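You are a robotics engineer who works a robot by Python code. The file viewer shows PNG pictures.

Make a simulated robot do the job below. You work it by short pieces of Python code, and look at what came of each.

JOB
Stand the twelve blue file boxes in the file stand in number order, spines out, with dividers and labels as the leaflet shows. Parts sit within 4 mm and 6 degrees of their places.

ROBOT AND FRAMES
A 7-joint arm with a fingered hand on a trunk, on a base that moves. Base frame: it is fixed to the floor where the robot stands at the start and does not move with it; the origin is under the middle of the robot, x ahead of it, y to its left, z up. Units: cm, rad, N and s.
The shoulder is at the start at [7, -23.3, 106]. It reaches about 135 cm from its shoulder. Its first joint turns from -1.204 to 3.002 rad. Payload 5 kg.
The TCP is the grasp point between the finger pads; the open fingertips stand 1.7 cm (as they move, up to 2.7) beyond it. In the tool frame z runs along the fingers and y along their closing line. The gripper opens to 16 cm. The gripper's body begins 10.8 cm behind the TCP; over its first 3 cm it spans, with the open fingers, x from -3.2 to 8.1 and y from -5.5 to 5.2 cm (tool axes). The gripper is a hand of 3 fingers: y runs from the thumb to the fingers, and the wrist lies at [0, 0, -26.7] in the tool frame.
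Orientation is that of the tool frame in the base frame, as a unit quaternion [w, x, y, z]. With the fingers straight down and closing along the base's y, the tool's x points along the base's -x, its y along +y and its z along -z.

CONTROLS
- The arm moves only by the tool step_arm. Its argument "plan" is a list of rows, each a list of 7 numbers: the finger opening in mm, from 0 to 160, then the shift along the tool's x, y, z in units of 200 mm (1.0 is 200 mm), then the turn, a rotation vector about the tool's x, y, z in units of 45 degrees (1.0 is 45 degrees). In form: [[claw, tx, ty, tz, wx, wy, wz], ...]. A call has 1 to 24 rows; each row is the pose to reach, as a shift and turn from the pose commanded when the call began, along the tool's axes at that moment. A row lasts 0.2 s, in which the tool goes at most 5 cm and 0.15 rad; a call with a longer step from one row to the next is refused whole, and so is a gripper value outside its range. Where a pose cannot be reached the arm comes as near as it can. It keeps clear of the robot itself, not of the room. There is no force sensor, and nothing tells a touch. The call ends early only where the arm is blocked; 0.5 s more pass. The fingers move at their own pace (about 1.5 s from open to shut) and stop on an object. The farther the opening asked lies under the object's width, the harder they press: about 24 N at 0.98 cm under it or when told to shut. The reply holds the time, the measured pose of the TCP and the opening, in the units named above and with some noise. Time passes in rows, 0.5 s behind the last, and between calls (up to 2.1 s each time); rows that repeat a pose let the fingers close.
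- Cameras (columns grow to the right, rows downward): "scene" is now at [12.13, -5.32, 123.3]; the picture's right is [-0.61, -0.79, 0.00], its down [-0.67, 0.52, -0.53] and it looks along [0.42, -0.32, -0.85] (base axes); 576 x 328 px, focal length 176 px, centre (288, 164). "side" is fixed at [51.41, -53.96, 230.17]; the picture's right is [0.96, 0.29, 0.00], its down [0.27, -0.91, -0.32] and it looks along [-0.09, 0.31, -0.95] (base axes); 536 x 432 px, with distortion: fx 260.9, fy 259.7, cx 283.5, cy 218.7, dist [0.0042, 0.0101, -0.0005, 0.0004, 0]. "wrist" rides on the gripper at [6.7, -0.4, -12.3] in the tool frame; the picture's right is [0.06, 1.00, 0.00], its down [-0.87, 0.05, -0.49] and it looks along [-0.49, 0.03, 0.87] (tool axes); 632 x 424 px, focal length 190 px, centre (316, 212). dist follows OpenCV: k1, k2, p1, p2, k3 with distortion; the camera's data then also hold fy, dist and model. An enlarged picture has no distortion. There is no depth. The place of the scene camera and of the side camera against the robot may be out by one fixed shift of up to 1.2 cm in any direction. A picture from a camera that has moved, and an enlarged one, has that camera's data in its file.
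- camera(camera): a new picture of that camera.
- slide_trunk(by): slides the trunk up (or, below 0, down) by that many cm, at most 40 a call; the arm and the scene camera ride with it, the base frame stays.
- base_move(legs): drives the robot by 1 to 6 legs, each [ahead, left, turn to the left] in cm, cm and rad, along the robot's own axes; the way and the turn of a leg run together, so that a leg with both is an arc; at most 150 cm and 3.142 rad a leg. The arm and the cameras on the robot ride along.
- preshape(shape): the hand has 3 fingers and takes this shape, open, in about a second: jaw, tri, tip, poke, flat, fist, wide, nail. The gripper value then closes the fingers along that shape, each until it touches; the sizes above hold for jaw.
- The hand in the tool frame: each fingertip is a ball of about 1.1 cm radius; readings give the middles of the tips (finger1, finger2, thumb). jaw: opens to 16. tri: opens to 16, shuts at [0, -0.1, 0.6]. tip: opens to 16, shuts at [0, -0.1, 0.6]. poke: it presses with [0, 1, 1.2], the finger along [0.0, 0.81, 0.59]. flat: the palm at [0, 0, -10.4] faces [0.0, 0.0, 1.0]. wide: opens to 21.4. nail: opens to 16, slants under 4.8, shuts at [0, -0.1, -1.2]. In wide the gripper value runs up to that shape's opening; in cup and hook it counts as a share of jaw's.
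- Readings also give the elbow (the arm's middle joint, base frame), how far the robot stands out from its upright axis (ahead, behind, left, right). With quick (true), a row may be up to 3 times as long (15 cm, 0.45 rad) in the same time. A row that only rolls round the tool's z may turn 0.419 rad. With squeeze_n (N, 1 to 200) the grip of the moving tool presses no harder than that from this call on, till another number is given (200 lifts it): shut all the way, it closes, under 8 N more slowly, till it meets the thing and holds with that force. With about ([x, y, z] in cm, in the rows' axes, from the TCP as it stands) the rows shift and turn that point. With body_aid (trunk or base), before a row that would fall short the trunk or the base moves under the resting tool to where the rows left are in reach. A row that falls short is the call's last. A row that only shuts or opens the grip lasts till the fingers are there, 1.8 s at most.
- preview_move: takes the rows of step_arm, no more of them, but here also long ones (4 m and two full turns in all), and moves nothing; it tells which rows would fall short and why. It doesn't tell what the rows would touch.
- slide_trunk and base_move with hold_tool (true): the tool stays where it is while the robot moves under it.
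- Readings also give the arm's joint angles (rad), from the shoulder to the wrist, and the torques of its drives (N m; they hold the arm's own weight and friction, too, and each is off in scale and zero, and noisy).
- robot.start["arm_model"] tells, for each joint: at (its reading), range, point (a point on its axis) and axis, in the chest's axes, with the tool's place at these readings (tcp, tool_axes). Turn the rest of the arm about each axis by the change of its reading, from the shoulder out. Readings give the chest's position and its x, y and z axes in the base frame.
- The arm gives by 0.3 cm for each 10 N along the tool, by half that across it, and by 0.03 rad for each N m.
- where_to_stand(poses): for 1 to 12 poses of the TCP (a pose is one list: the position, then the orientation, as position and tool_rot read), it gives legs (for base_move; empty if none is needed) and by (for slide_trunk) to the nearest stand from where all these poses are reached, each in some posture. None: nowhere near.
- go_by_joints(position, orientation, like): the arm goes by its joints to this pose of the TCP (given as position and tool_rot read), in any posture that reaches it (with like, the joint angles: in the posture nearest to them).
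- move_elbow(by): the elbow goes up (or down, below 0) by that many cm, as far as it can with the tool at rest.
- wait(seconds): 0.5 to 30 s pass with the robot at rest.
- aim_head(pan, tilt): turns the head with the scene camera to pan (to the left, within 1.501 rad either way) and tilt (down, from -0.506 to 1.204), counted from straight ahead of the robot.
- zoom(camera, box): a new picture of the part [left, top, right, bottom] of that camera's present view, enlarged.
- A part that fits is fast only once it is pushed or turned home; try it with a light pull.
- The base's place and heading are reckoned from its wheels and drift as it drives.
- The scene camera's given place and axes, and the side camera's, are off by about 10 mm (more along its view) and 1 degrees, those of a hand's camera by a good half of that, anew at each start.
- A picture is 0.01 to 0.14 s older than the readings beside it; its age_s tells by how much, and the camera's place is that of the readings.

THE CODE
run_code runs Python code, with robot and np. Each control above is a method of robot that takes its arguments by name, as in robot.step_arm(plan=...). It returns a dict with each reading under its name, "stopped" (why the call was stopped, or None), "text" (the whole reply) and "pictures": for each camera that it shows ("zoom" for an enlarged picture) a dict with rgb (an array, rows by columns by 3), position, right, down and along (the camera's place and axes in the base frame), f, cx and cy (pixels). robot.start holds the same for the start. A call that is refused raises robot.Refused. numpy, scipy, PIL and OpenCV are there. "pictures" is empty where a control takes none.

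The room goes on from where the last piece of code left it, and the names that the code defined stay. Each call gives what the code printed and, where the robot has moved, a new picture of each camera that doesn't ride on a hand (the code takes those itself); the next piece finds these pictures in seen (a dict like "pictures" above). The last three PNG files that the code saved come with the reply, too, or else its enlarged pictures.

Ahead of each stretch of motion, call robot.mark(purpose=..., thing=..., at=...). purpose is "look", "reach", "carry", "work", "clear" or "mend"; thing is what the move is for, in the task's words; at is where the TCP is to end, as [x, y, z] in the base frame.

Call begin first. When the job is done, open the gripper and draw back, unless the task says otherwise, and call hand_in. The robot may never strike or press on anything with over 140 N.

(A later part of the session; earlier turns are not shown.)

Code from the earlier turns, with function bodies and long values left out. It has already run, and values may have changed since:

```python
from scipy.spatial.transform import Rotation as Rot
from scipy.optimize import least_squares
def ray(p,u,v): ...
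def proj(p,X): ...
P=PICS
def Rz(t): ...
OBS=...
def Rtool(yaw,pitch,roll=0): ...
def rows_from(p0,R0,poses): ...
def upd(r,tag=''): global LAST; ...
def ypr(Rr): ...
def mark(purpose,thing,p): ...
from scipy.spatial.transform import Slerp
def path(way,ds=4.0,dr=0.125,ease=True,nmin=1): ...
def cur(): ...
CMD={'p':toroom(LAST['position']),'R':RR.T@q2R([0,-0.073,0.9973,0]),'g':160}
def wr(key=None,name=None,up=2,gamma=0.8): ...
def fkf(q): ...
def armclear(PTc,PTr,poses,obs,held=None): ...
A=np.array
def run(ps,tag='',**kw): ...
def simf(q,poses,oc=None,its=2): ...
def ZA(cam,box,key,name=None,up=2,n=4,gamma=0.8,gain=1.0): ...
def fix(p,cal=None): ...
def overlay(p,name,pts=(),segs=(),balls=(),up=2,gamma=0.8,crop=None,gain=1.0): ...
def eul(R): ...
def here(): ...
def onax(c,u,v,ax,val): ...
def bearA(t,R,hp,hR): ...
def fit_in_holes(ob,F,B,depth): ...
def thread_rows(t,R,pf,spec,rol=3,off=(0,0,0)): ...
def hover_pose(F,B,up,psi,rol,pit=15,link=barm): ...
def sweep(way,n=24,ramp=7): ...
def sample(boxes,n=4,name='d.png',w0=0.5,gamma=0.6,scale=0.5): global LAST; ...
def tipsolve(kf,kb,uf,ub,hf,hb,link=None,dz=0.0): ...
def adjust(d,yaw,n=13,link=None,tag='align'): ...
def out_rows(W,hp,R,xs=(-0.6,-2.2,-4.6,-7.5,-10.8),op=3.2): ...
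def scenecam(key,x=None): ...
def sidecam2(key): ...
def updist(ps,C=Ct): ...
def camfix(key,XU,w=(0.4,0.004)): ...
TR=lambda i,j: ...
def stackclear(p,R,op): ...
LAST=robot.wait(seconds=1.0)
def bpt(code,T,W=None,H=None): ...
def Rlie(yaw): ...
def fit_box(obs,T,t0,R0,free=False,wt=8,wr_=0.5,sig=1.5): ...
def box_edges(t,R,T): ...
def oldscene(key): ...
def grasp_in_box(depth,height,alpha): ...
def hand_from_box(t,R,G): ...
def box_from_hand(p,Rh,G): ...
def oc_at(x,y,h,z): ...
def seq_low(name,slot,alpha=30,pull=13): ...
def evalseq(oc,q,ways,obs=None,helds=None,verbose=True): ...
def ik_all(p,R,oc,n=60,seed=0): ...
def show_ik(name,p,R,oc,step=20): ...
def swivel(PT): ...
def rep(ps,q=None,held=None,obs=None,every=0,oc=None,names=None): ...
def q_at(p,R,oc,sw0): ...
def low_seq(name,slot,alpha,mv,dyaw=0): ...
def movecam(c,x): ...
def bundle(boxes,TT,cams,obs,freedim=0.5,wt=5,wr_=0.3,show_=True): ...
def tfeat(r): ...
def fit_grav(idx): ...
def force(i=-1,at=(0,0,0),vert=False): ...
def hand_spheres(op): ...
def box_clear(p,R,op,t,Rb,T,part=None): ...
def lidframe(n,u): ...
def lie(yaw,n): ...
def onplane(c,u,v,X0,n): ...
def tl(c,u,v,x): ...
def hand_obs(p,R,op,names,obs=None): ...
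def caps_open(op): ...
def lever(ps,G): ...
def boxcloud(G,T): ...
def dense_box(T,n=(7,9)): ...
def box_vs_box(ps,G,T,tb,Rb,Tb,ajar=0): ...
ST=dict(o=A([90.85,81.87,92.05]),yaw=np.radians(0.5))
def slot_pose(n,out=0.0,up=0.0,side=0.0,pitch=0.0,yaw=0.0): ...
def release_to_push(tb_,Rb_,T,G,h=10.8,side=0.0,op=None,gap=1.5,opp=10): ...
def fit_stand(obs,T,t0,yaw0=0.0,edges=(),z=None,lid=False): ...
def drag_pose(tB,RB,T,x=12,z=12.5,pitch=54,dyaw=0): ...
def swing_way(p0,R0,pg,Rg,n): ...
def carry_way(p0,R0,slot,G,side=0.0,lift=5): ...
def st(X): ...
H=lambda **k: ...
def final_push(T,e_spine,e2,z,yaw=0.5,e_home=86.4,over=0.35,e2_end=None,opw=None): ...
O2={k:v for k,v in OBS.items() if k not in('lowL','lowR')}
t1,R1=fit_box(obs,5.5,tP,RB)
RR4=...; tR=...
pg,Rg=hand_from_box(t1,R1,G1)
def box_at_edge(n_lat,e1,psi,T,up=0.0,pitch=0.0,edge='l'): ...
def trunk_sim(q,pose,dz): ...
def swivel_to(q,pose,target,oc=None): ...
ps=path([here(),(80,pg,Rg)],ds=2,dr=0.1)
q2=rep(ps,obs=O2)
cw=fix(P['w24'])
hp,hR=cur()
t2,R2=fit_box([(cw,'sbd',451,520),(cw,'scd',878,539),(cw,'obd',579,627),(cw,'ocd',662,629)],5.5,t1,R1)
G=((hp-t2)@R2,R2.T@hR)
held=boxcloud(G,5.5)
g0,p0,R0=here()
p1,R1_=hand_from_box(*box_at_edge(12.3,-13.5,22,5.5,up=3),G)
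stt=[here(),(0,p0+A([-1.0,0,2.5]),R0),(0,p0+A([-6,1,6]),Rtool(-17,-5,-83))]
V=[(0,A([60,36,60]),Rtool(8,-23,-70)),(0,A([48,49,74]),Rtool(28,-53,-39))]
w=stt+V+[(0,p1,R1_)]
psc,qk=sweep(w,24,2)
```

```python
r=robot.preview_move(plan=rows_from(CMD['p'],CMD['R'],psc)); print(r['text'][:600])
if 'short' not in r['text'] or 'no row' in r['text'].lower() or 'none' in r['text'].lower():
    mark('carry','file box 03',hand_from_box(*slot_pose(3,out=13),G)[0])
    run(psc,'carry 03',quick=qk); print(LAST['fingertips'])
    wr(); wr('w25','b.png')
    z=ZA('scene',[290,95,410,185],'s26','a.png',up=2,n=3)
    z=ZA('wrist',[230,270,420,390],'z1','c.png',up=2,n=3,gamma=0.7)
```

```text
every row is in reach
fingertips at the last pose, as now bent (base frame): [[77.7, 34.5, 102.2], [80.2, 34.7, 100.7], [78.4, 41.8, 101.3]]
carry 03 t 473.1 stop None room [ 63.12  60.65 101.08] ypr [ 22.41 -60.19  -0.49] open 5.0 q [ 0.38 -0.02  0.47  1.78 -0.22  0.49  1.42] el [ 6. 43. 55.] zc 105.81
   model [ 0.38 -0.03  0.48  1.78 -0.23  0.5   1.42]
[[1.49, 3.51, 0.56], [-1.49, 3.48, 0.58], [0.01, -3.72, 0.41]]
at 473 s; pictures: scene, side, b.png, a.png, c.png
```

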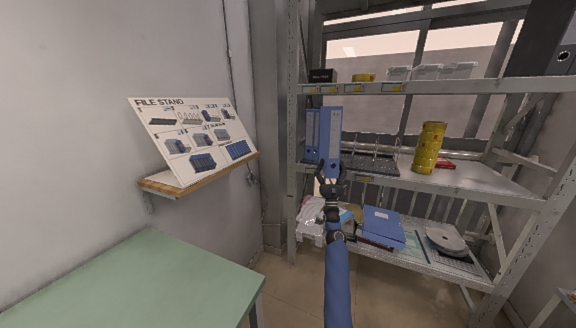

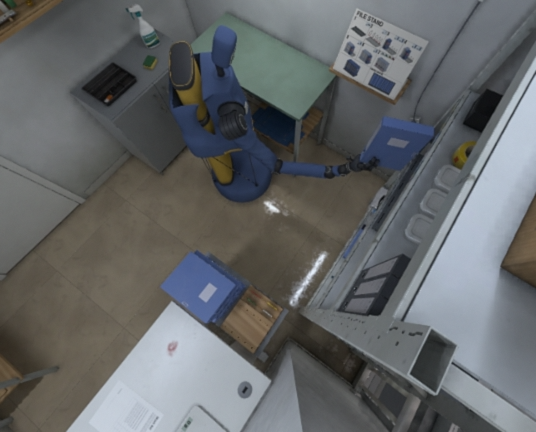

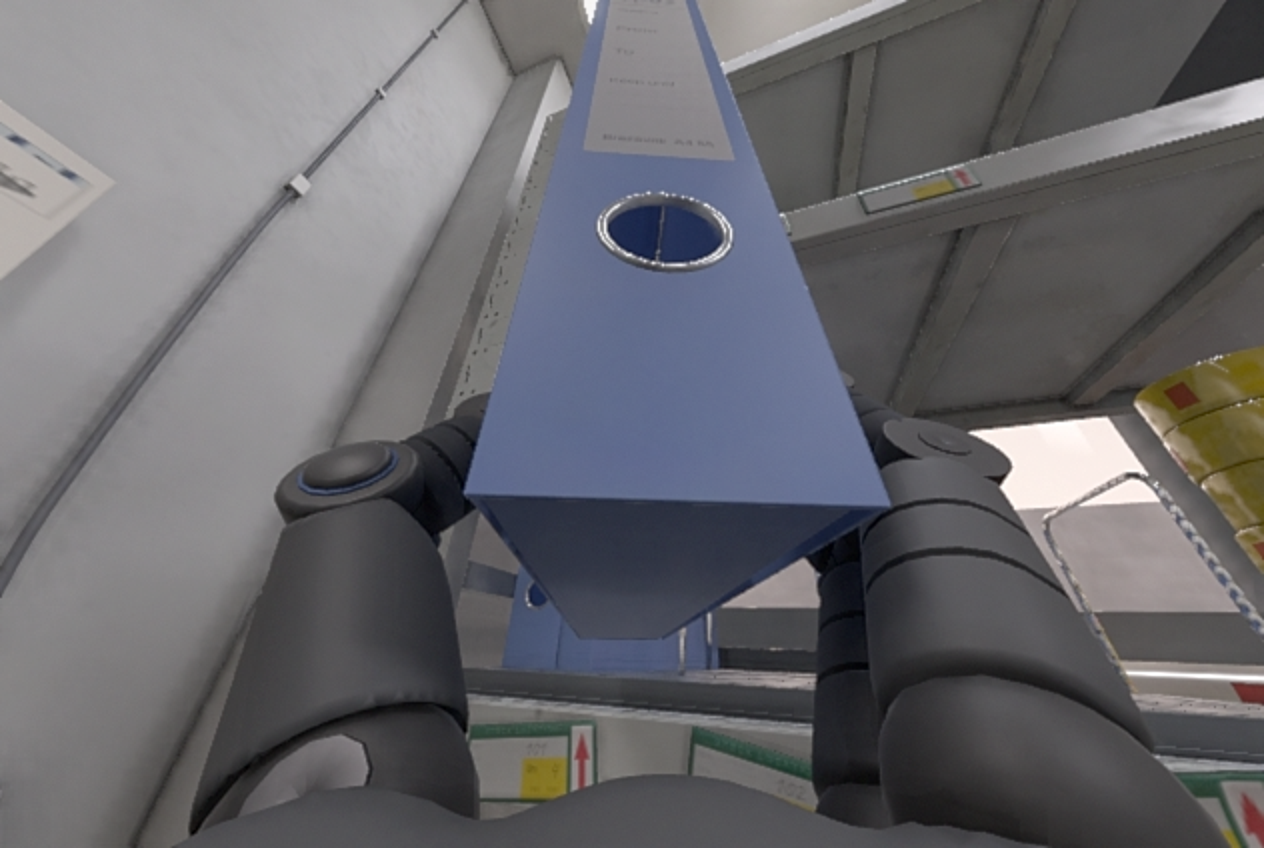

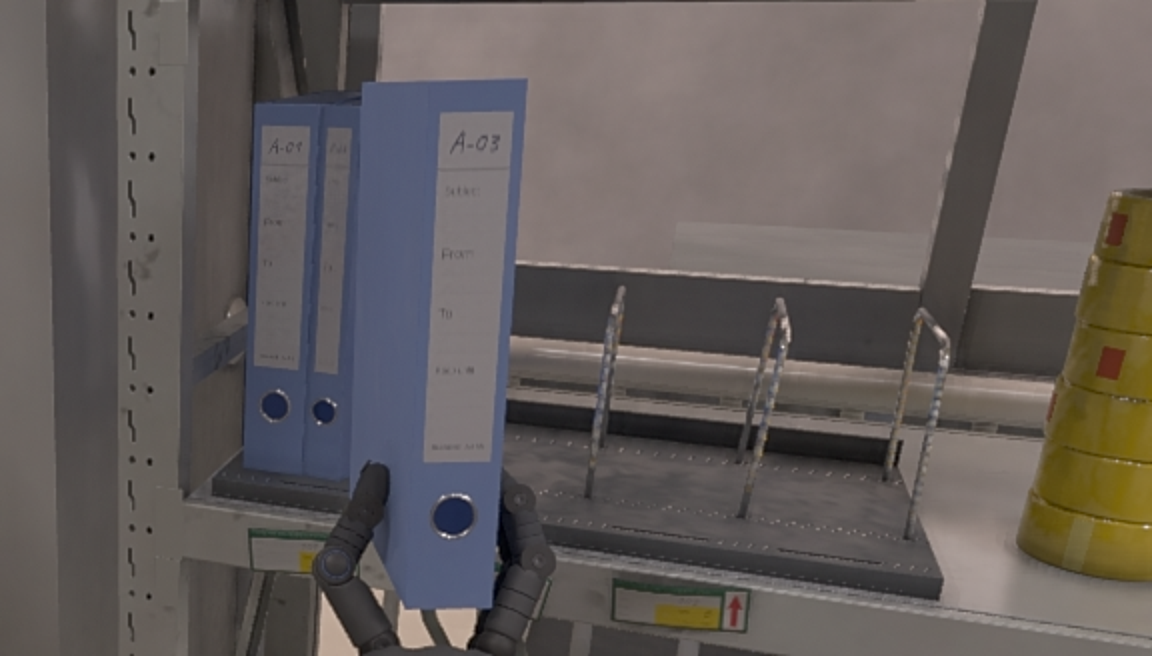

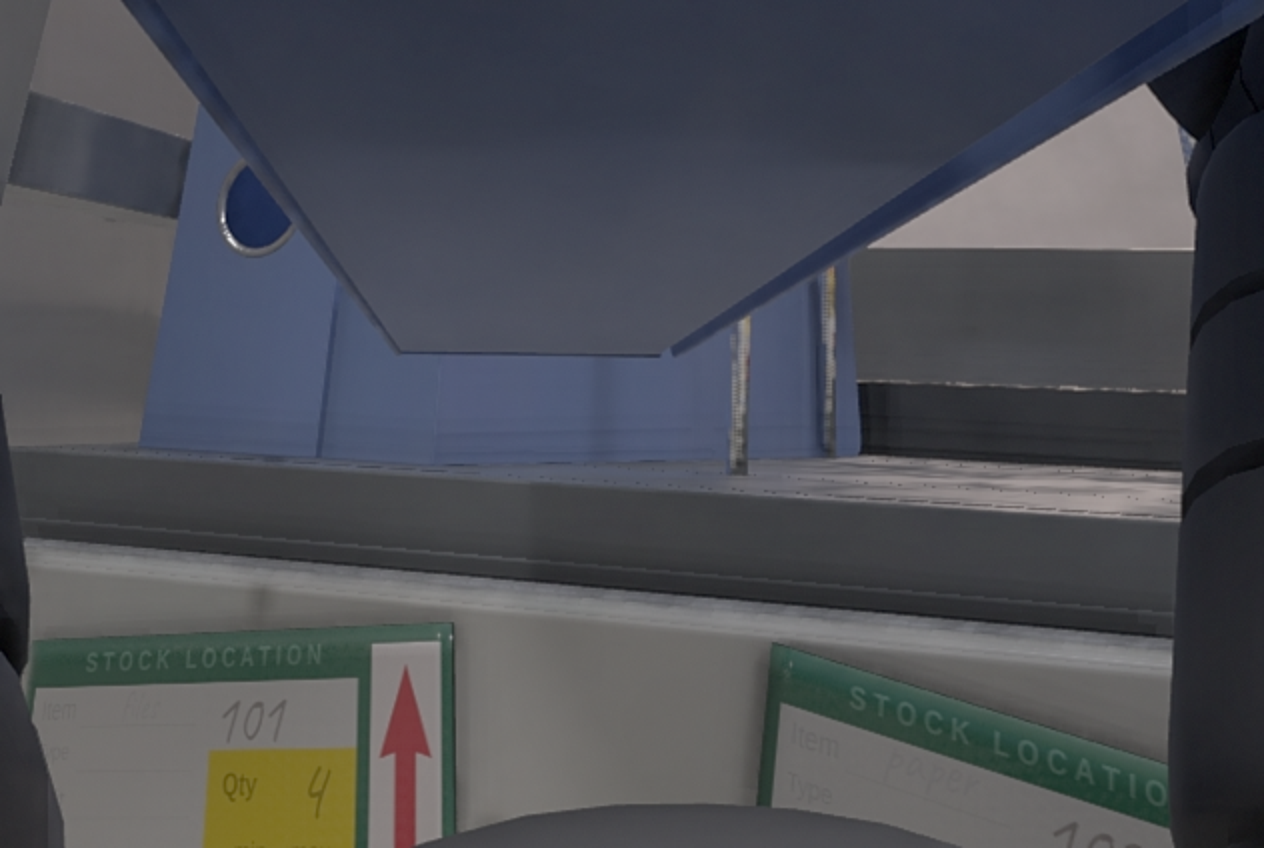

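```python
cw=fix(P['w25']); cz=fix(P['z1']); hp,hR=cur(); tt,Rt=box_from_hand(hp,hR,G)
obs=[(cw,'scd',891,507),(cw,'sbd',464,493),(cz,'obd',398,353),(cz,'ocd',675,356)]
t3,R3=fit_box(obs,5.5,tt,Rt); G=((hp-t3)@R3,R3.T@hR); print('G',G[0], ypr(G[1]),eul(R3))
print('far edges',st(t3+R3@bpt('obd',5.5)),st(t3+R3@bpt('ocd',5.5)))
for nm,(u,v,e) in dict(b1l=(139,446,86.4),b1r=(318,456,86.4),b2r=(436,463,86.0),H2f=(738,474,90.98),H2b=(829,456,105.98),lid=(860,450,109)).items(): print(nm,st(onax(cz,u/2,v/2,0,e)))
```

```text
t [56.56 57.85 95.27] len yaw 55.3 len slope 87.2 width slope -2.4 dims [ 0.  0. -0.] res 0.6
G [ 6.89 -0.07  6.1 ] [ -2.93 -62.54   2.84] [22.37  2.38 -1.54]
far edges [-13.28 -12.24   2.15] [-11.22 -17.34   2.3 ]
b1l [-4.46 -0.57 -0.06]
b1r [-4.5  -6.06 -0.03]
b2r [-4.93 -9.57  0.  ]
H2f [ -0.01 -16.07  -0.04]
H2b [ 14.99 -16.1    0.07]
lid [ 18.   -16.8    0.24]
at 473 s; pictures: none, as the robot has not moved
```

```python
def fit_box2(obs,edges,T,t0,R0,wt=3,wr_=0.3):
    def mk(x): return t0+x[:3],Rot.from_rotvec(x[3:6]).as_matrix()@R0
    def res(x):
        t,R=mk(x); out=[]
        for c,code,u,v in obs: out+=list(proj(c,t+R@bpt(code,T))[0]*2-A([u,v]))
        for c,(ca,cb),u,v in edges:
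            a,b=t+R@bpt(ca,T),t+R@bpt(cb,T); o,d=ray(c,u/2,v/2); n=np.cross(a-o,b-o); out.append(d@n/np.linalg.norm(n)*c['f']*2/max(0.3,d@A(c['along']))**1)
        return np.r_[out,x[:3]/wt,x[3:]/wr_]
    o=least_squares(res,np.zeros(6)); t,R=mk(o.x); print('fit',t.round(2),'st',st(t),eul(R).round(2),'res',np.abs(o.fun[:-6]).max().round(1)); return t,R
z=ZA('wrist',[270,0,390,80],'z2','b.png',up=2,n=3,gamma=0.7)
t3,R3=fit_box2(obs,[(cw,('sbd','sbt'),598,2),(cw,('scd','sct'),697,2)],5.5,tt,Rt)
cs=scenecam('s26'); _=fit_box2([(cs,'sbt',428,82),(cs,'sct',527,79),(cs,'sbd',405,608),(cs,'scd',492,608),(cs,'obt',362,83)],[],5.5,tt,Rt)
overlay(fix(P['z2']),'b.png',segs=box_edges(t3,R3,5.5))
```

```text
fit [56.56 57.85 95.27] st [-34.5  -23.72   3.22] [22.37  2.4  -1.52] res 1.2
fit [56.06 56.88 95.56] st [-35.   -24.69   3.51] [23.17  2.73 -1.39] res 0.7
at 473 s; pictures: b.png
```

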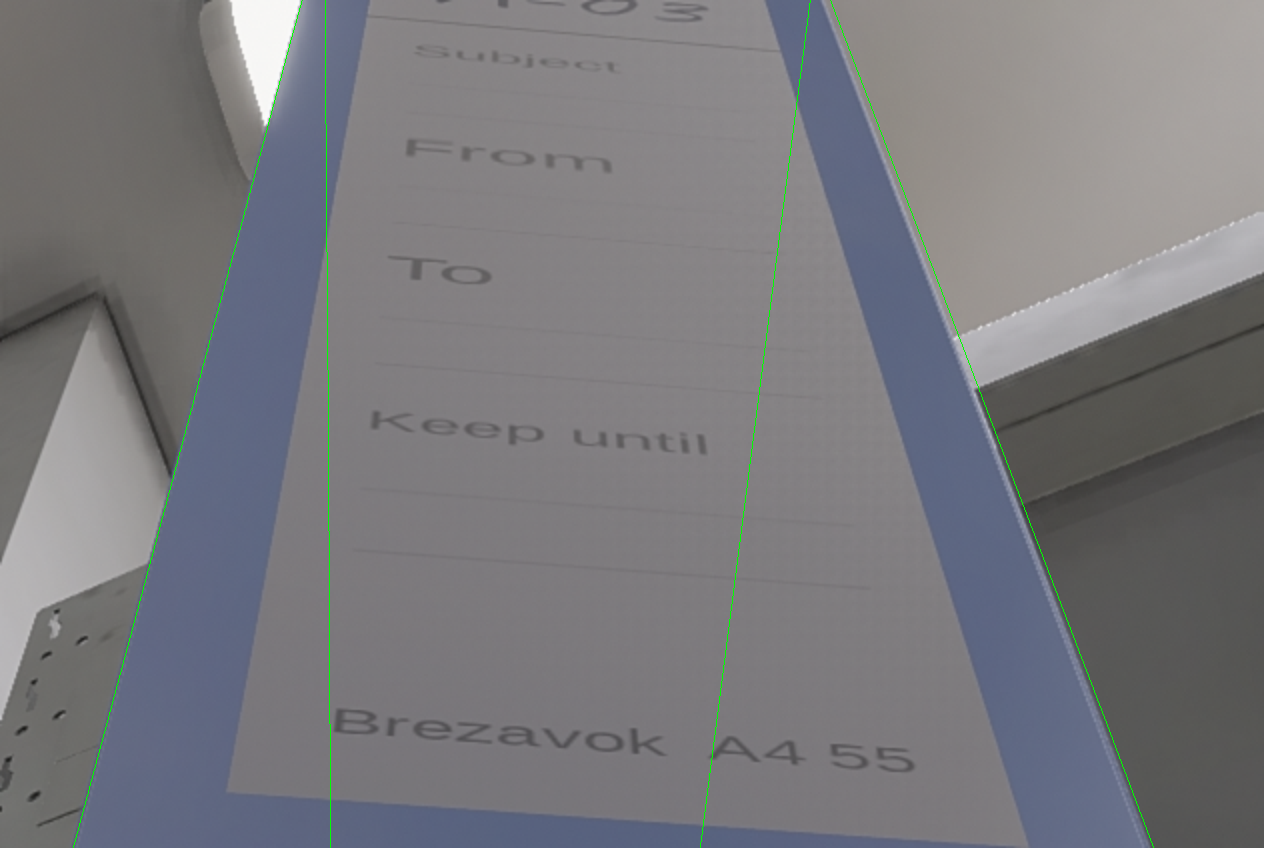

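```python
G=((hp-t3)@R3,R3.T@hR)
def box_on_leg(leg,s,psi,T,gap=0.55,up=0.0,pitch=0.0):
    """right face 'gap' left of the front leg's centre (leg = its offset), far right edge s past it"""
    Rs=Rz(ST['yaw']); R=Rs@Rot.from_euler('ZY',[psi,pitch],degrees=True).as_matrix(); Ry=Rs@Rz(np.radians(psi))
    X=ST['o']+Rs@A([0,-leg,up])+Ry@A([s,gap,0]); return X-R@A([24,-T/2,0]),R
for s,psi in [(-0.3,25),(1.0,21),(3,11),(6.4,0)]:
    t_,R_=box_on_leg(16.05,s,psi,5.5,gap=0.65); print(s,psi,st(t_+R_@bpt('obd',5.5)),st(t_+R_@bpt('ocd',5.5)),st(t_))
Hh=lambda tr:(0,)+hand_from_box(*tr,G)
w=[here(),Hh(box_at_edge(10.9,-6.0,25,5.5,up=1.4)),Hh(box_at_edge(10.15,-2.7,25,5.5,up=1.0)),Hh(box_on_leg(16.05,1.0,21,5.5,gap=0.6,up=1.0))]
ps=path(w[:2],ds=2.5,ease=(True,False))+path(w[1:],ds=0.9,dr=0.05,ease=(False,True)); rep(ps,obs=O2)
mark('carry','file box 03',hand_from_box(*slot_pose(3,out=13),G)[0])
run(ps,'enter 03'); print(force(-1))
wr(); wr('w26','b.png')
z=ZA('scene',[290,95,410,185],'s27','a.png',up=2,n=3)
z=ZA('wrist',[230,270,420,390],'z1','c.png',up=2,n=3,gamma=0.7)
```

```text
-0.3 25 [ -2.87 -10.6    0.  ] [ -0.55 -15.59   0.  ] [-23.46 -23.24   0.  ]
1.0 21 [-1.27 -9.95  0.  ] [  0.7  -15.08   0.  ] [-22.69 -21.12   0.  ]
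3 11 [ 1.77 -9.44  0.  ] [  2.82 -14.84   0.  ] [-21.26 -16.72   0.  ]
6.4 0 [ 6.4 -9.9  0. ] [  6.4 -15.4   0. ] [-17.6  -12.65   0.  ]
rows 11 q [ 0.55  0.08  0.47  1.41 -0.21  0.7   1.4 ] sw -10 marg 0.39 j2 err 0.00 body 3.8 green 16.4 arm 13.7 mid hand 5.7 mid [10, 2]
enter 03 t 476.3 stop None room [74.82 62.9  99.28] ypr [ 18.81 -62.46   2.26] open 5.0 q [ 0.55  0.07  0.47  1.44 -0.22  0.69  1.4 ] el [16. 44. 60.] zc 105.88
   model [ 0.55  0.08  0.47  1.41 -0.21  0.7   1.4 ]
(array([-1.3, -1.3, -4.5]), array([1.3, 0.9, 1.4]), array([ 5.1,  0. , -0.8,  1.3, -0.2,  0.2,  0. ]))
at 476 s; pictures: scene, side, b.png, a.png, c.png
```

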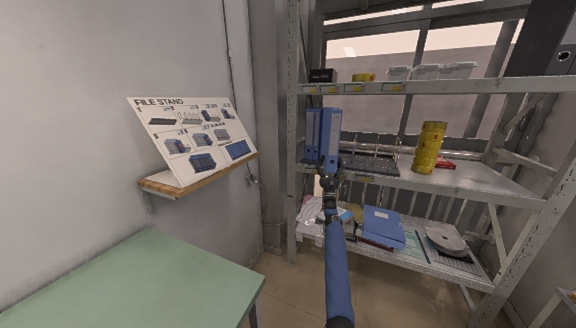

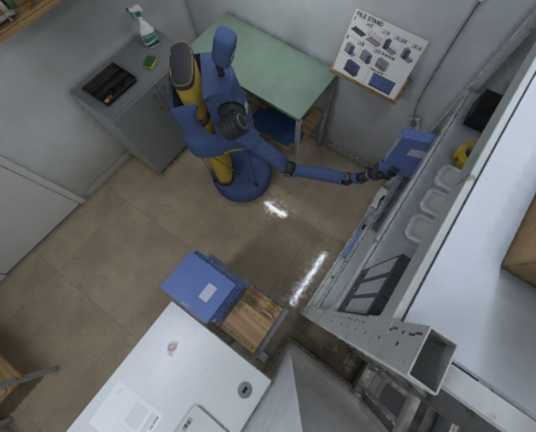

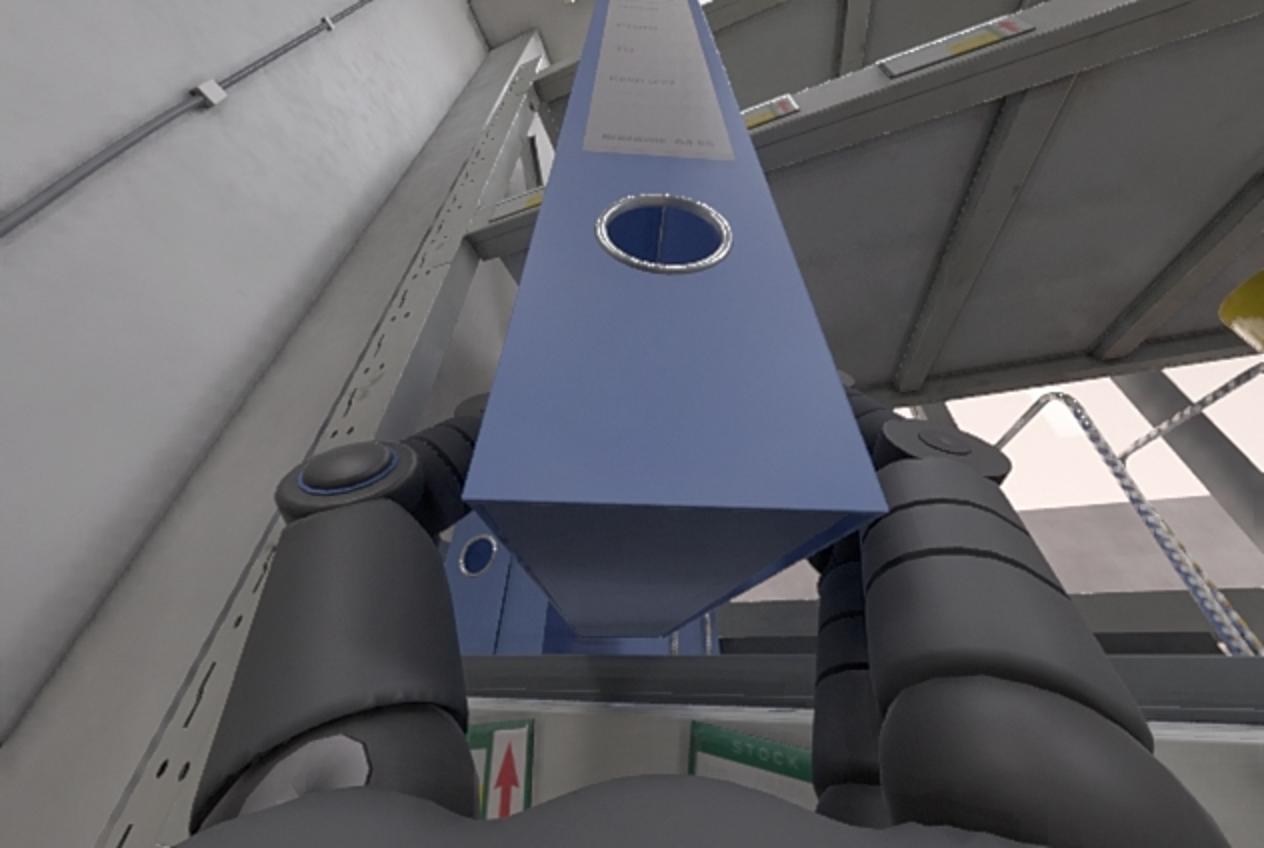

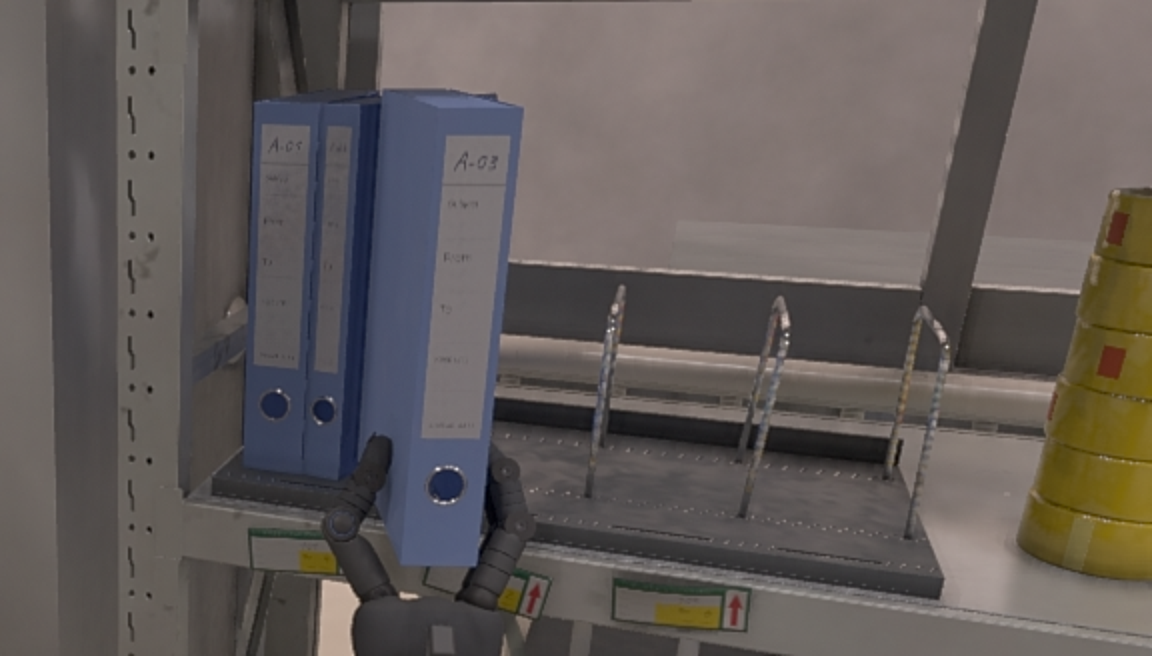

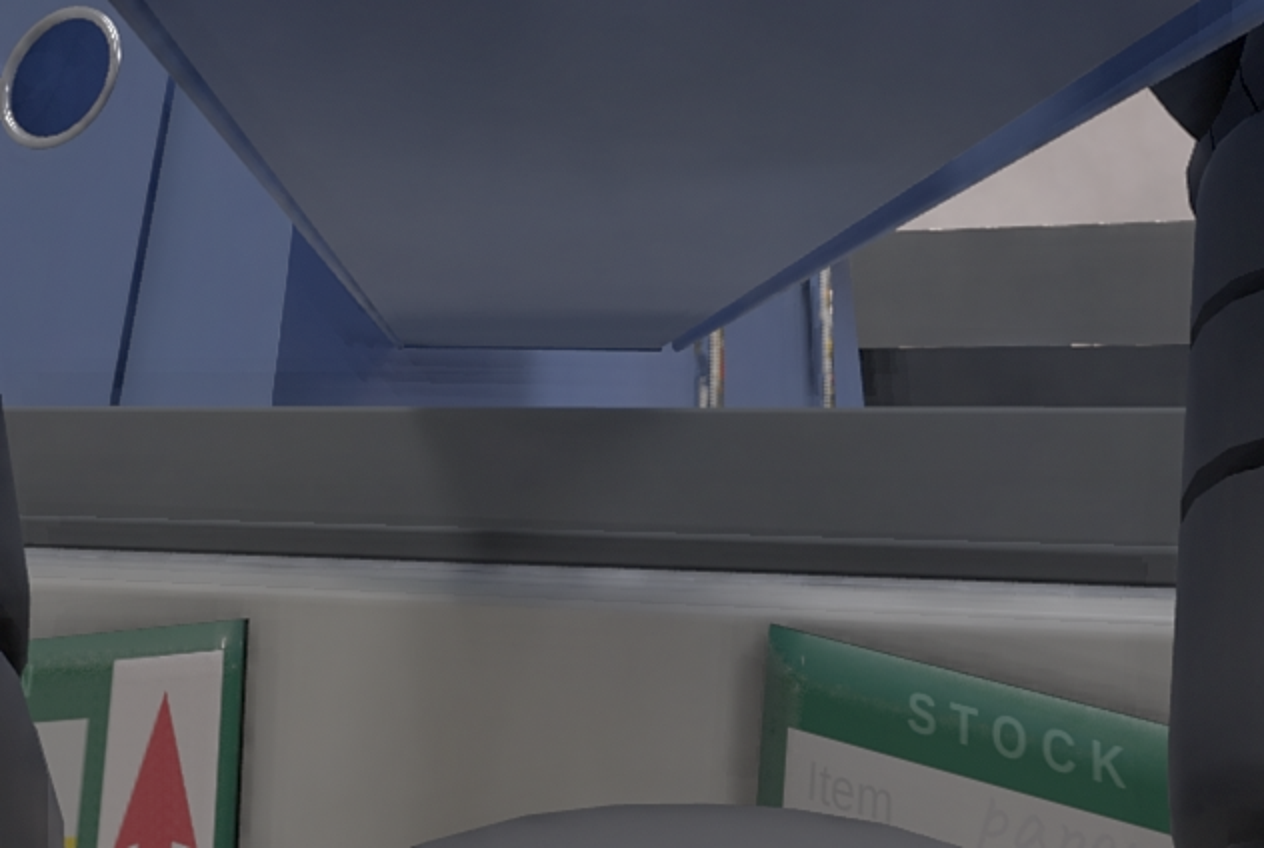

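```python
w=[here(),Hh(box_on_leg(16.05,3,11,5.5,gap=0.45,up=0.9)),Hh(box_on_leg(16.0,4.8,4,5.5,gap=0.4,up=0.7)),Hh(box_on_leg(16.0,6.5,0.5,5.5,gap=0.4,up=0.35))]
ps=path(w,ds=1.3,dr=0.05)+[Hh(box_on_leg(16.0,6.5,0.5,5.5,gap=0.4,up=0.0))]; rep(ps,obs=O2); print(hand_obs(ps[-1][1],ps[-1][2],7,['mid','tray','b1']), ps[-1][1], ypr(ps[-1][2]))
run(ps,'wedge 03'); print(force(-1))
wr(); wr('w27','b.png')
z=ZA('scene',[290,95,410,185],'s28','a.png',up=2,n=3)
```

```text
rows 10 q [ 0.72  0.05  0.42  1.13 -0.02  0.9   1.11] sw -14 marg 0.44 j2 err 0.00 body 6.6 green 12.7 arm 9.8 mid hand 0.7 mid [8, 4]
{'mid': 0.6, 'tray': 2.2, 'b1': 3.5} [80.32 68.77 98.15] [ -1.89 -62.55   2.8 ]
wedge 03 t 478.8 stop None room [80.43 68.71 98.19] ypr [ -1.92 -62.63   2.51] open 5.02 q [ 0.72  0.05  0.42  1.14 -0.03  0.89  1.1 ] el [20. 51. 66.] zc 105.93
   model [ 0.72  0.05  0.42  1.13 -0.02  0.9   1.11]
(array([-1.9,  0.9, -0.4]), array([1.2, 0.9, 1.2]), array([ 0.5,  0.7,  2.3,  0.2,  0.3, -0.3, -0. ]))
at 479 s; pictures: scene, side, b.png, a.png
```

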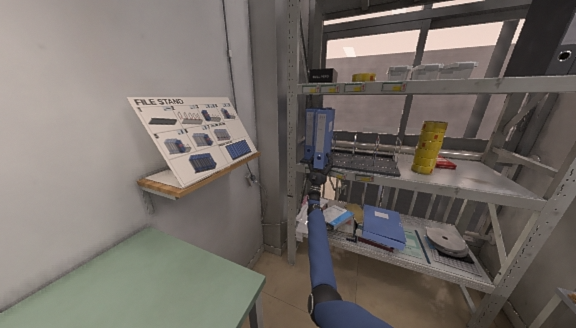

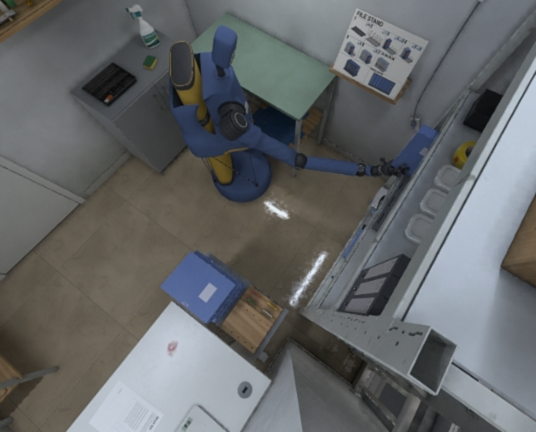

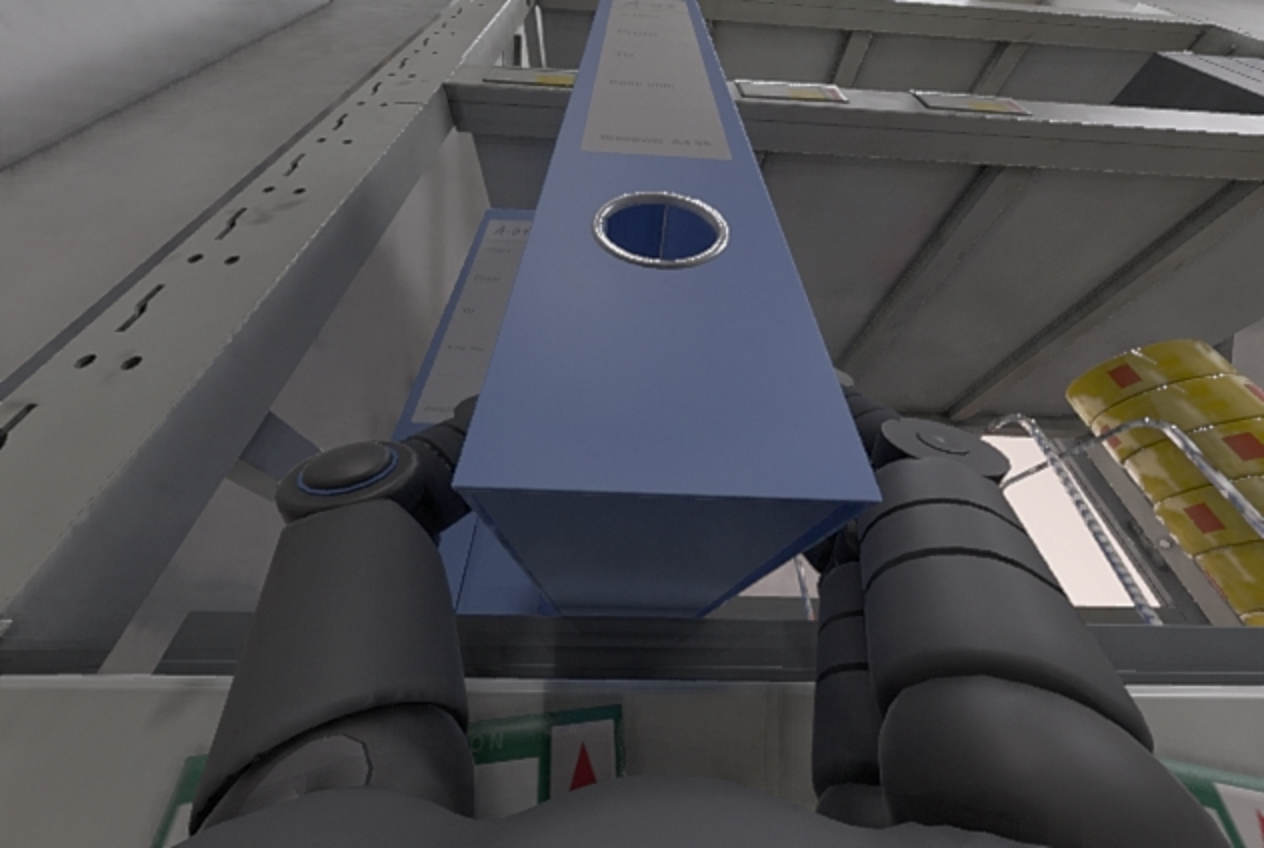

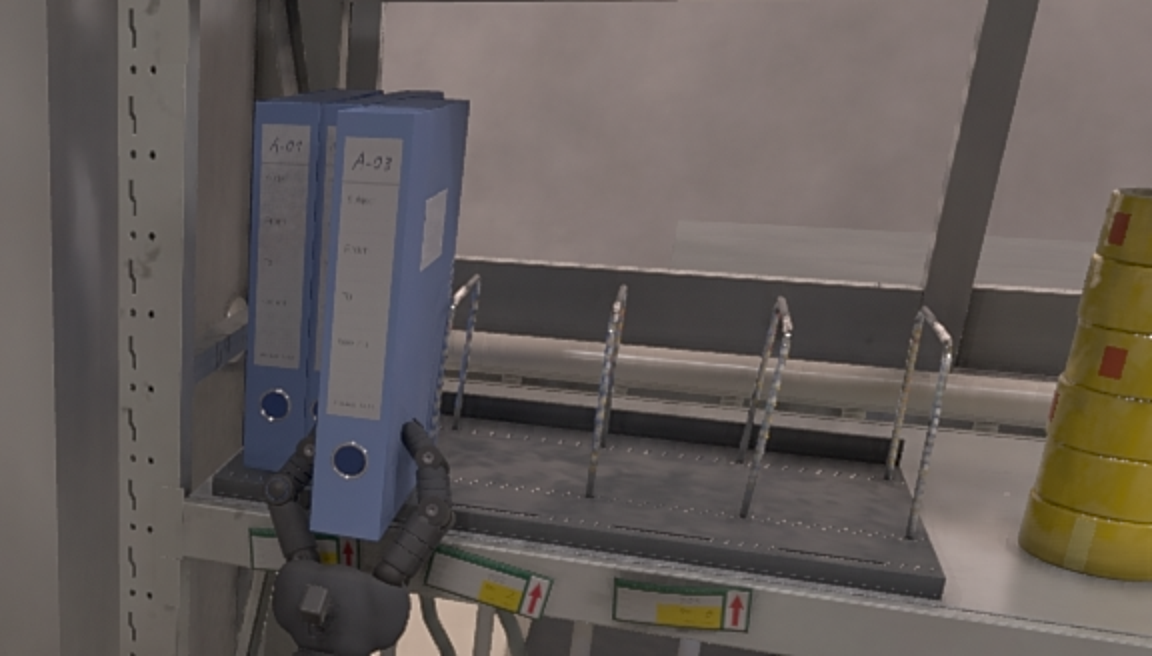

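```python
cw=fix(P['w27']); hp,hR=cur()
t4,R4=fit_stand([(cw,'sbd',451,485),(cw,'scd',882,501)],5.5,A([73.5,68.8]),0.5,edges=[(cw,'sb',600,2),(cw,'sc',697,2)]); print(st(t4))
R4=Rz(np.radians(0.5)); G=((hp-t4)@R4,R4.T@hR)
ps=release_to_push(t4,R4,5.5,G,side=0.5,op=85,opp=85,gap=0.3)
rep(ps,obs=O2,every=3); print([box_clear(p[1],p[2],p[0]/10,t4,R4,5.5) for p in ps], [round(p[0]) for p in ps])
```

```text
stand fit [73.21 68.74  2.74  0.  ] res [-3.5  4.2  4.5  9.   5.4 -2.   0.7  0. ]
[-17.75 -12.98   0.  ]
rows 12 q [ 0.8  -0.36  0.4   1.85  0.69 -0.47  0.56] sw -36 marg 0.03 j2 err 0.02 body 0.0 green -7.0 arm -7.0 gleg hand 0.7 mid [0, 4]
    [80. 69. 98.] [ -2. -63.   3.] [ 0.72  0.05  0.42  1.12 -0.03  0.9   1.1 ] [20. 51. 66.] -14
    [ 74.  69. 100.] [ -1. -51.   2.] [ 0.6  -0.1   0.43  1.48  0.03  0.54  1.06] [10. 53. 61.] -19
    [ 70.  69. 102.] [  0. -30.   1.] [ 0.58 -0.27  0.41  1.78  0.2   0.02  0.93] [ 3. 59. 62.] -27
    [ 69.  69. 103.] [ 0. -8.  0.] [ 0.71 -0.37  0.39  1.88  0.51 -0.36  0.67] [ 2. 66. 68.] -34
[1.04, 1.02, 1.1, 1.49, 1.42, 1.74, 2.13, 2.48, 2.74, 2.62, 1.83, 1.42] [79, 85, 85, 85, 85, 85, 85, 85, 85, 85, 85, 85]
at 479 s; pictures: none, as the robot has not moved
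```

```python
def release_swing(tb_,Rb_,T,G,pitch=0,h=10.8,op=85,side=0.0,myaw=0,back=1.9):
    g0,p0,R0=here(); off=-G[0][1]*Rb_[:,1]; Rp=Rb_@Rtool(0,pitch,0); pp=tb_+Rb_@A([-back,side,h]); Rm=Slerp([0,1],Rot.from_matrix([R0,Rp]))
    ps=[(op-6,p0,R0),(op,p0+off-Rb_[:,0]*1.0,R0)]
    w=[ps[-1],(op,tb_+Rb_@A([1.5,side/2,(G[0][2]+h)/2]),Rz(np.radians(myaw))@Rm(0.4).as_matrix()),(op,pp,Rp)]
    return ps+path(w,ds=2.5,dr=0.135,ease=(False,True))
for sw in (-14,-7,-3):
    qq,el=swivel_to(LAST['joint angles'],here(),sw); print(sw,el.round(1))
    for pit in (0,-30,-40):
        pp=release_swing(t4,R4,5.5,G,pitch=pit,back=-0.5); print('  ',pit,end=' '); rep(pp,q=qq,obs=O2)
```

```text
-14 [20.2 50.7 66. ]
   0 rows 11 q [ 0.83 -0.33  0.43  1.81  0.66 -0.48  0.58] sw -35 marg 0.07 j2 err 0.03 body 1.5 green -7.0 arm -7.0 gleg hand 0.7 mid [0, 4]
   -30 rows 8 q [ 0.63 -0.22  0.43  1.71  0.19  0.02  0.95] sw -26 marg 0.18 j2 err 0.02 body 1.9 green 0.5 arm 0.5 gleg hand 0.7 mid [0, 4]
   -40 rows 7 q [ 0.61 -0.16  0.42  1.63  0.1   0.23  1.01] sw -22 marg 0.24 j2 err 0.01 body 2.7 green 3.3 arm 3.3 gleg hand 0.7 mid [0, 4]
-7 [21.7 47.9 65.7]
   0 rows 11 q [ 0.77 -0.2   0.27  1.8   0.78 -0.54  0.68] sw -25 marg 0.20 j2 err 0.02 body 3.1 green -2.2 arm -2.2 gleg hand 0.7 mid [0, 4]
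   -30 rows 8 q [ 0.58 -0.07  0.23  1.7   0.4  -0.01  1.08] sw -13 marg 0.33 j2 err 0.01 body 3.9 green 7.7 arm 7.7 gleg hand 0.7 mid [0, 4]
   -40 rows 7 q [ 0.57 -0.01  0.22  1.62  0.34  0.21  1.15] sw -10 marg 0.39 j2 err 0.01 body 4.7 green 10.5 arm 10.0 mid hand 0.7 mid [0, 4]
-3 [22.7 46.7 65.9]
   0 rows 11 q [ 0.75 -0.13  0.19  1.79  0.84 -0.57  0.73] sw -19 marg 0.27 j2 err 0.02 body 4.2 green 1.4 arm 1.4 gleg hand 0.7 mid [0, 4]
   -30 rows 8 q [ 0.57  0.01  0.13  1.69  0.5  -0.03  1.14] sw -7 marg 0.41 j2 err 0.01 body 5.2 green 11.5 arm 10.0 mid hand 0.7 mid [0, 4]
   -40 rows 7 q [0.55 0.06 0.12 1.61 0.46 0.18 1.22] sw -4 marg 0.46 j2 err 0.01 body 6.0 green 14.2 arm 10.0 mid hand 0.7 mid [0, 4]
at 479 s; pictures: none, as the robot has not moved
```

```python
mark('reach','file box 03',t4+A([1.3,0,10.8]))
r=upd(robot.move_elbow(by=-3),'elbow'); print(swivel(simf(LAST['joint angles'],[here()])[3][-1]))
ps=release_swing(t4,R4,5.5,G,pitch=-30,back=-0.3,op=88,side=0.3); q=rep(ps,obs=O2); print([box_clear(p[1],p[2],p[0]/10,t4,R4,5.5) for p in ps])
def green(ps,q=None):
    Qs,Es,PTc,PTr=simf(LAST['joint angles'] if q is None else q,ps); return armclear(PTc,PTr,ps,{n:OBS[n] for n in ('green','gleg','gshelf')})[1][0]
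if green(ps)>4:
    run(ps,'release 03')
    wr(); wr('w28','b.png')
    z=ZA('scene',[290,95,410,185],'s29','a.png',up=2,n=3)
```

```text
elbow t 479.2 stop None room [80.43 68.71 98.17] ypr [ -2.26 -62.74   2.75] open 5.02 q [ 0.72  0.05  0.42  1.14 -0.03  0.89  1.1 ] el [20. 51. 66.] zc 105.93
-14.111263321949004
rows 8 q [ 0.63 -0.22  0.42  1.71  0.19  0.03  0.95] sw -26 marg 0.18 j2 err 0.02 body 1.9 green 0.4 arm 0.4 gleg hand 0.7 mid [0, 4]
[1.06, 1.03, 0.73, 1.51, 1.47, 1.42, 1.37, 1.35]
at 479 s; pictures: scene, side
```

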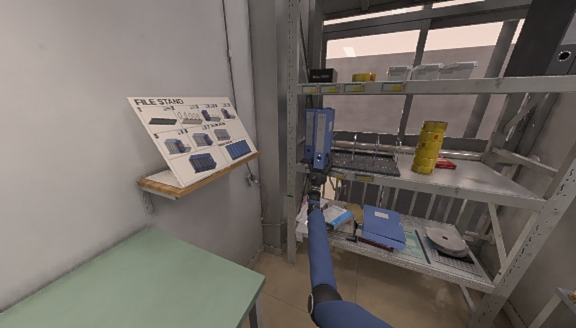

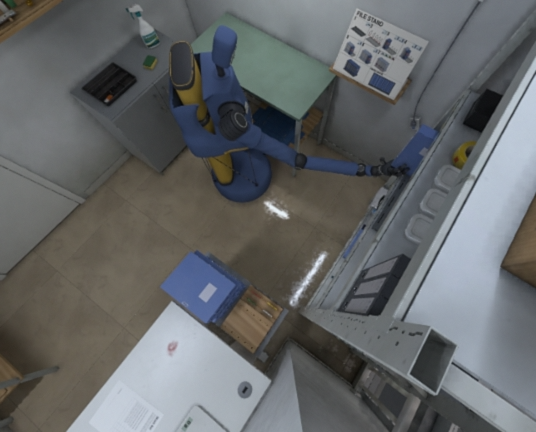

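```python
ps=release_swing(t4,R4,5.5,G,pitch=-43,back=-1.5,op=88,side=0.3); q=rep(ps,obs=O2); print([box_clear(p[1],p[2],p[0]/10,t4,R4,5.5) for p in ps])
if green(ps)>3.8:
    run(ps,'release 03')
    wr(); wr('w28','b.png')
    z=ZA('scene',[290,95,410,185],'s29','a.png',up=2,n=3)
```

```text
rows 7 q [ 0.63 -0.14  0.43  1.57  0.08  0.31  1.02] sw -21 marg 0.27 j2 err 0.01 body 3.3 green 4.1 arm 4.1 gleg hand 0.7 mid [0, 4]
[1.06, 1.03, 0.84, 1.27, 1.47, 1.39, 1.35]
release 03 t 482.0 stop None room [ 74.76  68.92 102.93] ypr [  0.7  -43.02  -0.27] open 8.76 q [ 0.62 -0.13  0.41  1.59  0.09  0.3   1.03] el [10. 55. 62.] zc 106.01
   model [ 0.63 -0.14  0.43  1.57  0.08  0.31  1.02]
at 482 s; pictures: scene, side, b.png, a.png
```

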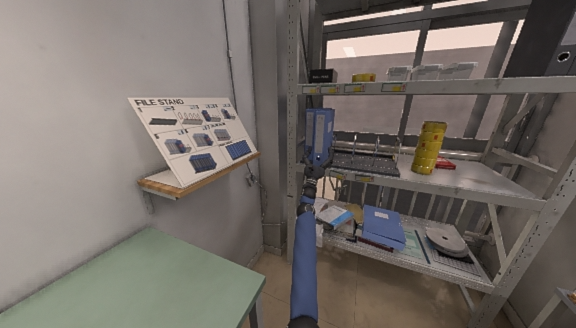

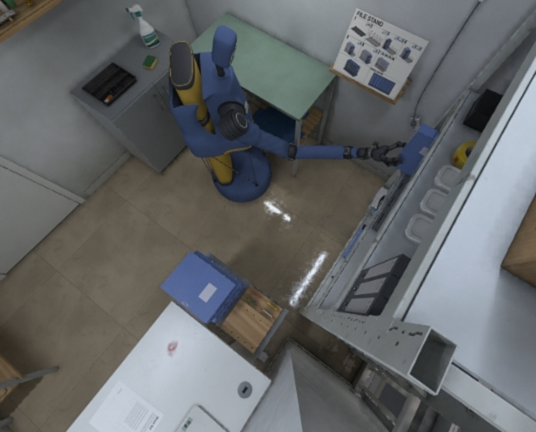

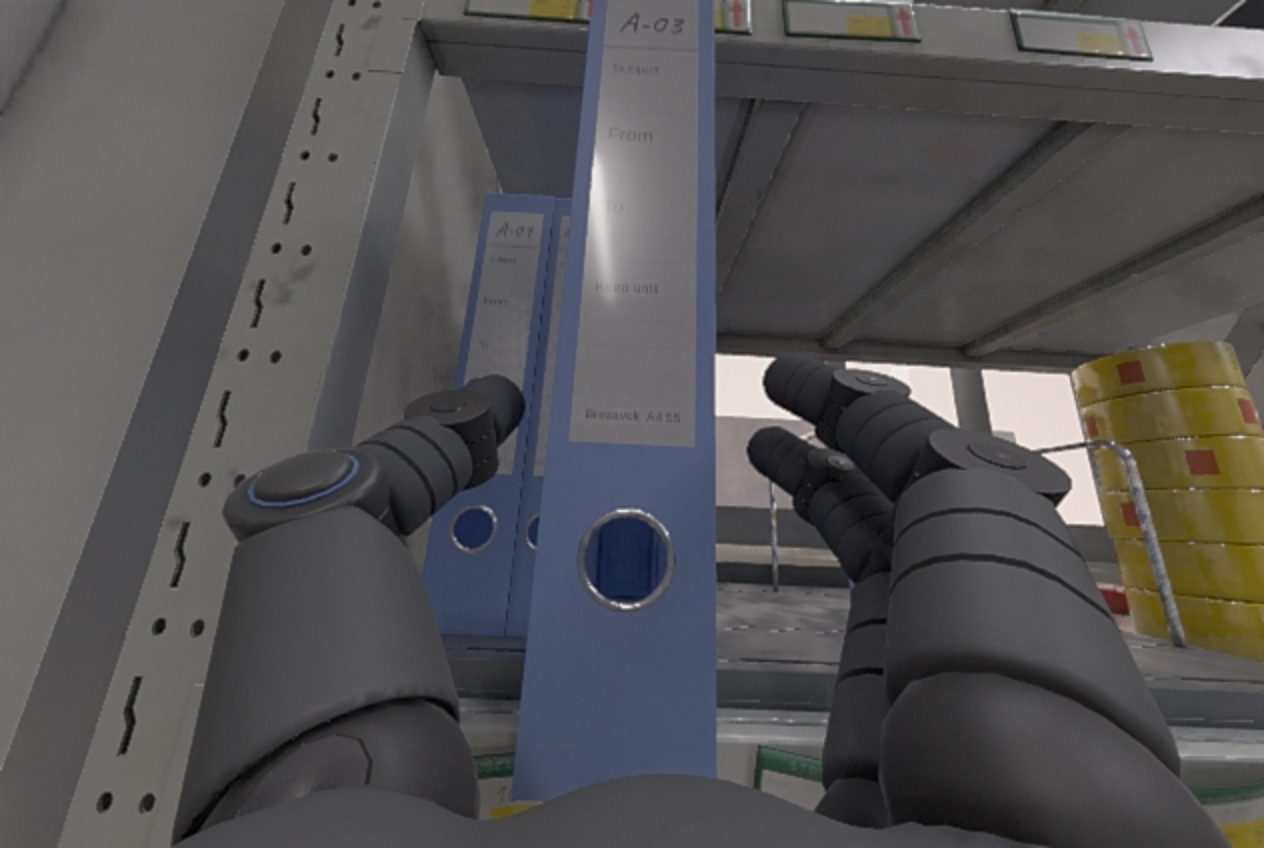

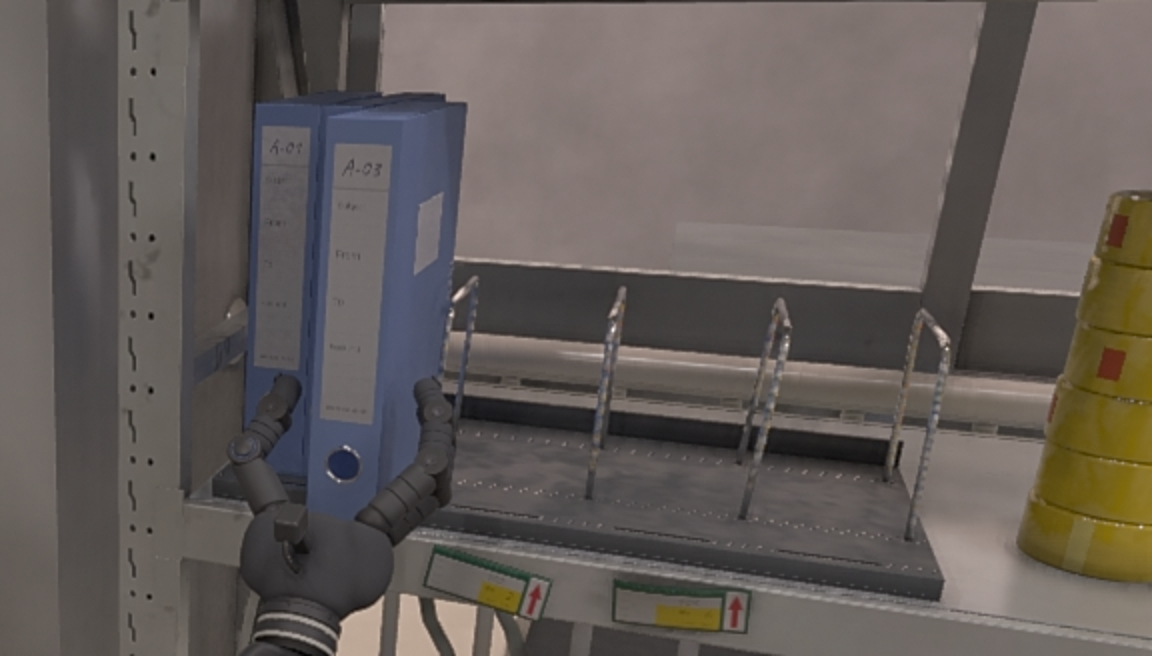

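```python
cw=fix(P['w28']); hp,hR=cur()
t5,R5=fit_stand([(cw,'sbd',512,797)],5.5,t4,-1,edges=[(cw,'sb',592,2),(cw,'sc',713,2),(cw,'sc',718,775)]); print(st(t5))
Rb_=Rz(np.radians(-1.3)); pg=t5+Rb_@A([1.7,0,10.8]); Rg=Rb_@Rtool(0,-43,0); print(pg,CMD['p'])
run([(75,(pg+CMD['p'])/2,Rg),(68,pg,Rg),(0,pg,Rg)],'pinch spine 03'); print(LAST['fingertips'],force(-1))
wr(); wr('w29','b.png')
```

```text
stand fit [73.46 69.37 -0.37  0.  ] res [-1.7 -0.2 -2.9 -2.8  1.6  0.2  0. ]
[-17.5  -12.35   0.  ]
[ 75.16  69.33 102.85] [ 74.71  69.05 102.85]
pinch spine 03 t 484.3 stop None room [ 75.32  69.25 102.91] ypr [ -1.29 -42.79  -0.32] open 5.01 q [ 0.64 -0.13  0.41  1.56  0.12  0.33  1.  ] el [11. 56. 63.] zc 106.01
   model [ 0.64 -0.13  0.41  1.55  0.12  0.34  1.01]
[[1.52, 3.46, 0.64], [-1.55, 3.56, 0.63], [0.1, -3.68, 0.47]] (array([-0. ,  1. ,  0.2]), array([1.9, 0.8, 1.3]), array([ 0.2, -0.7,  0.7,  0.7,  0.4,  0. ,  0.1]))
at 484 s; pictures: scene, side, b.png
```

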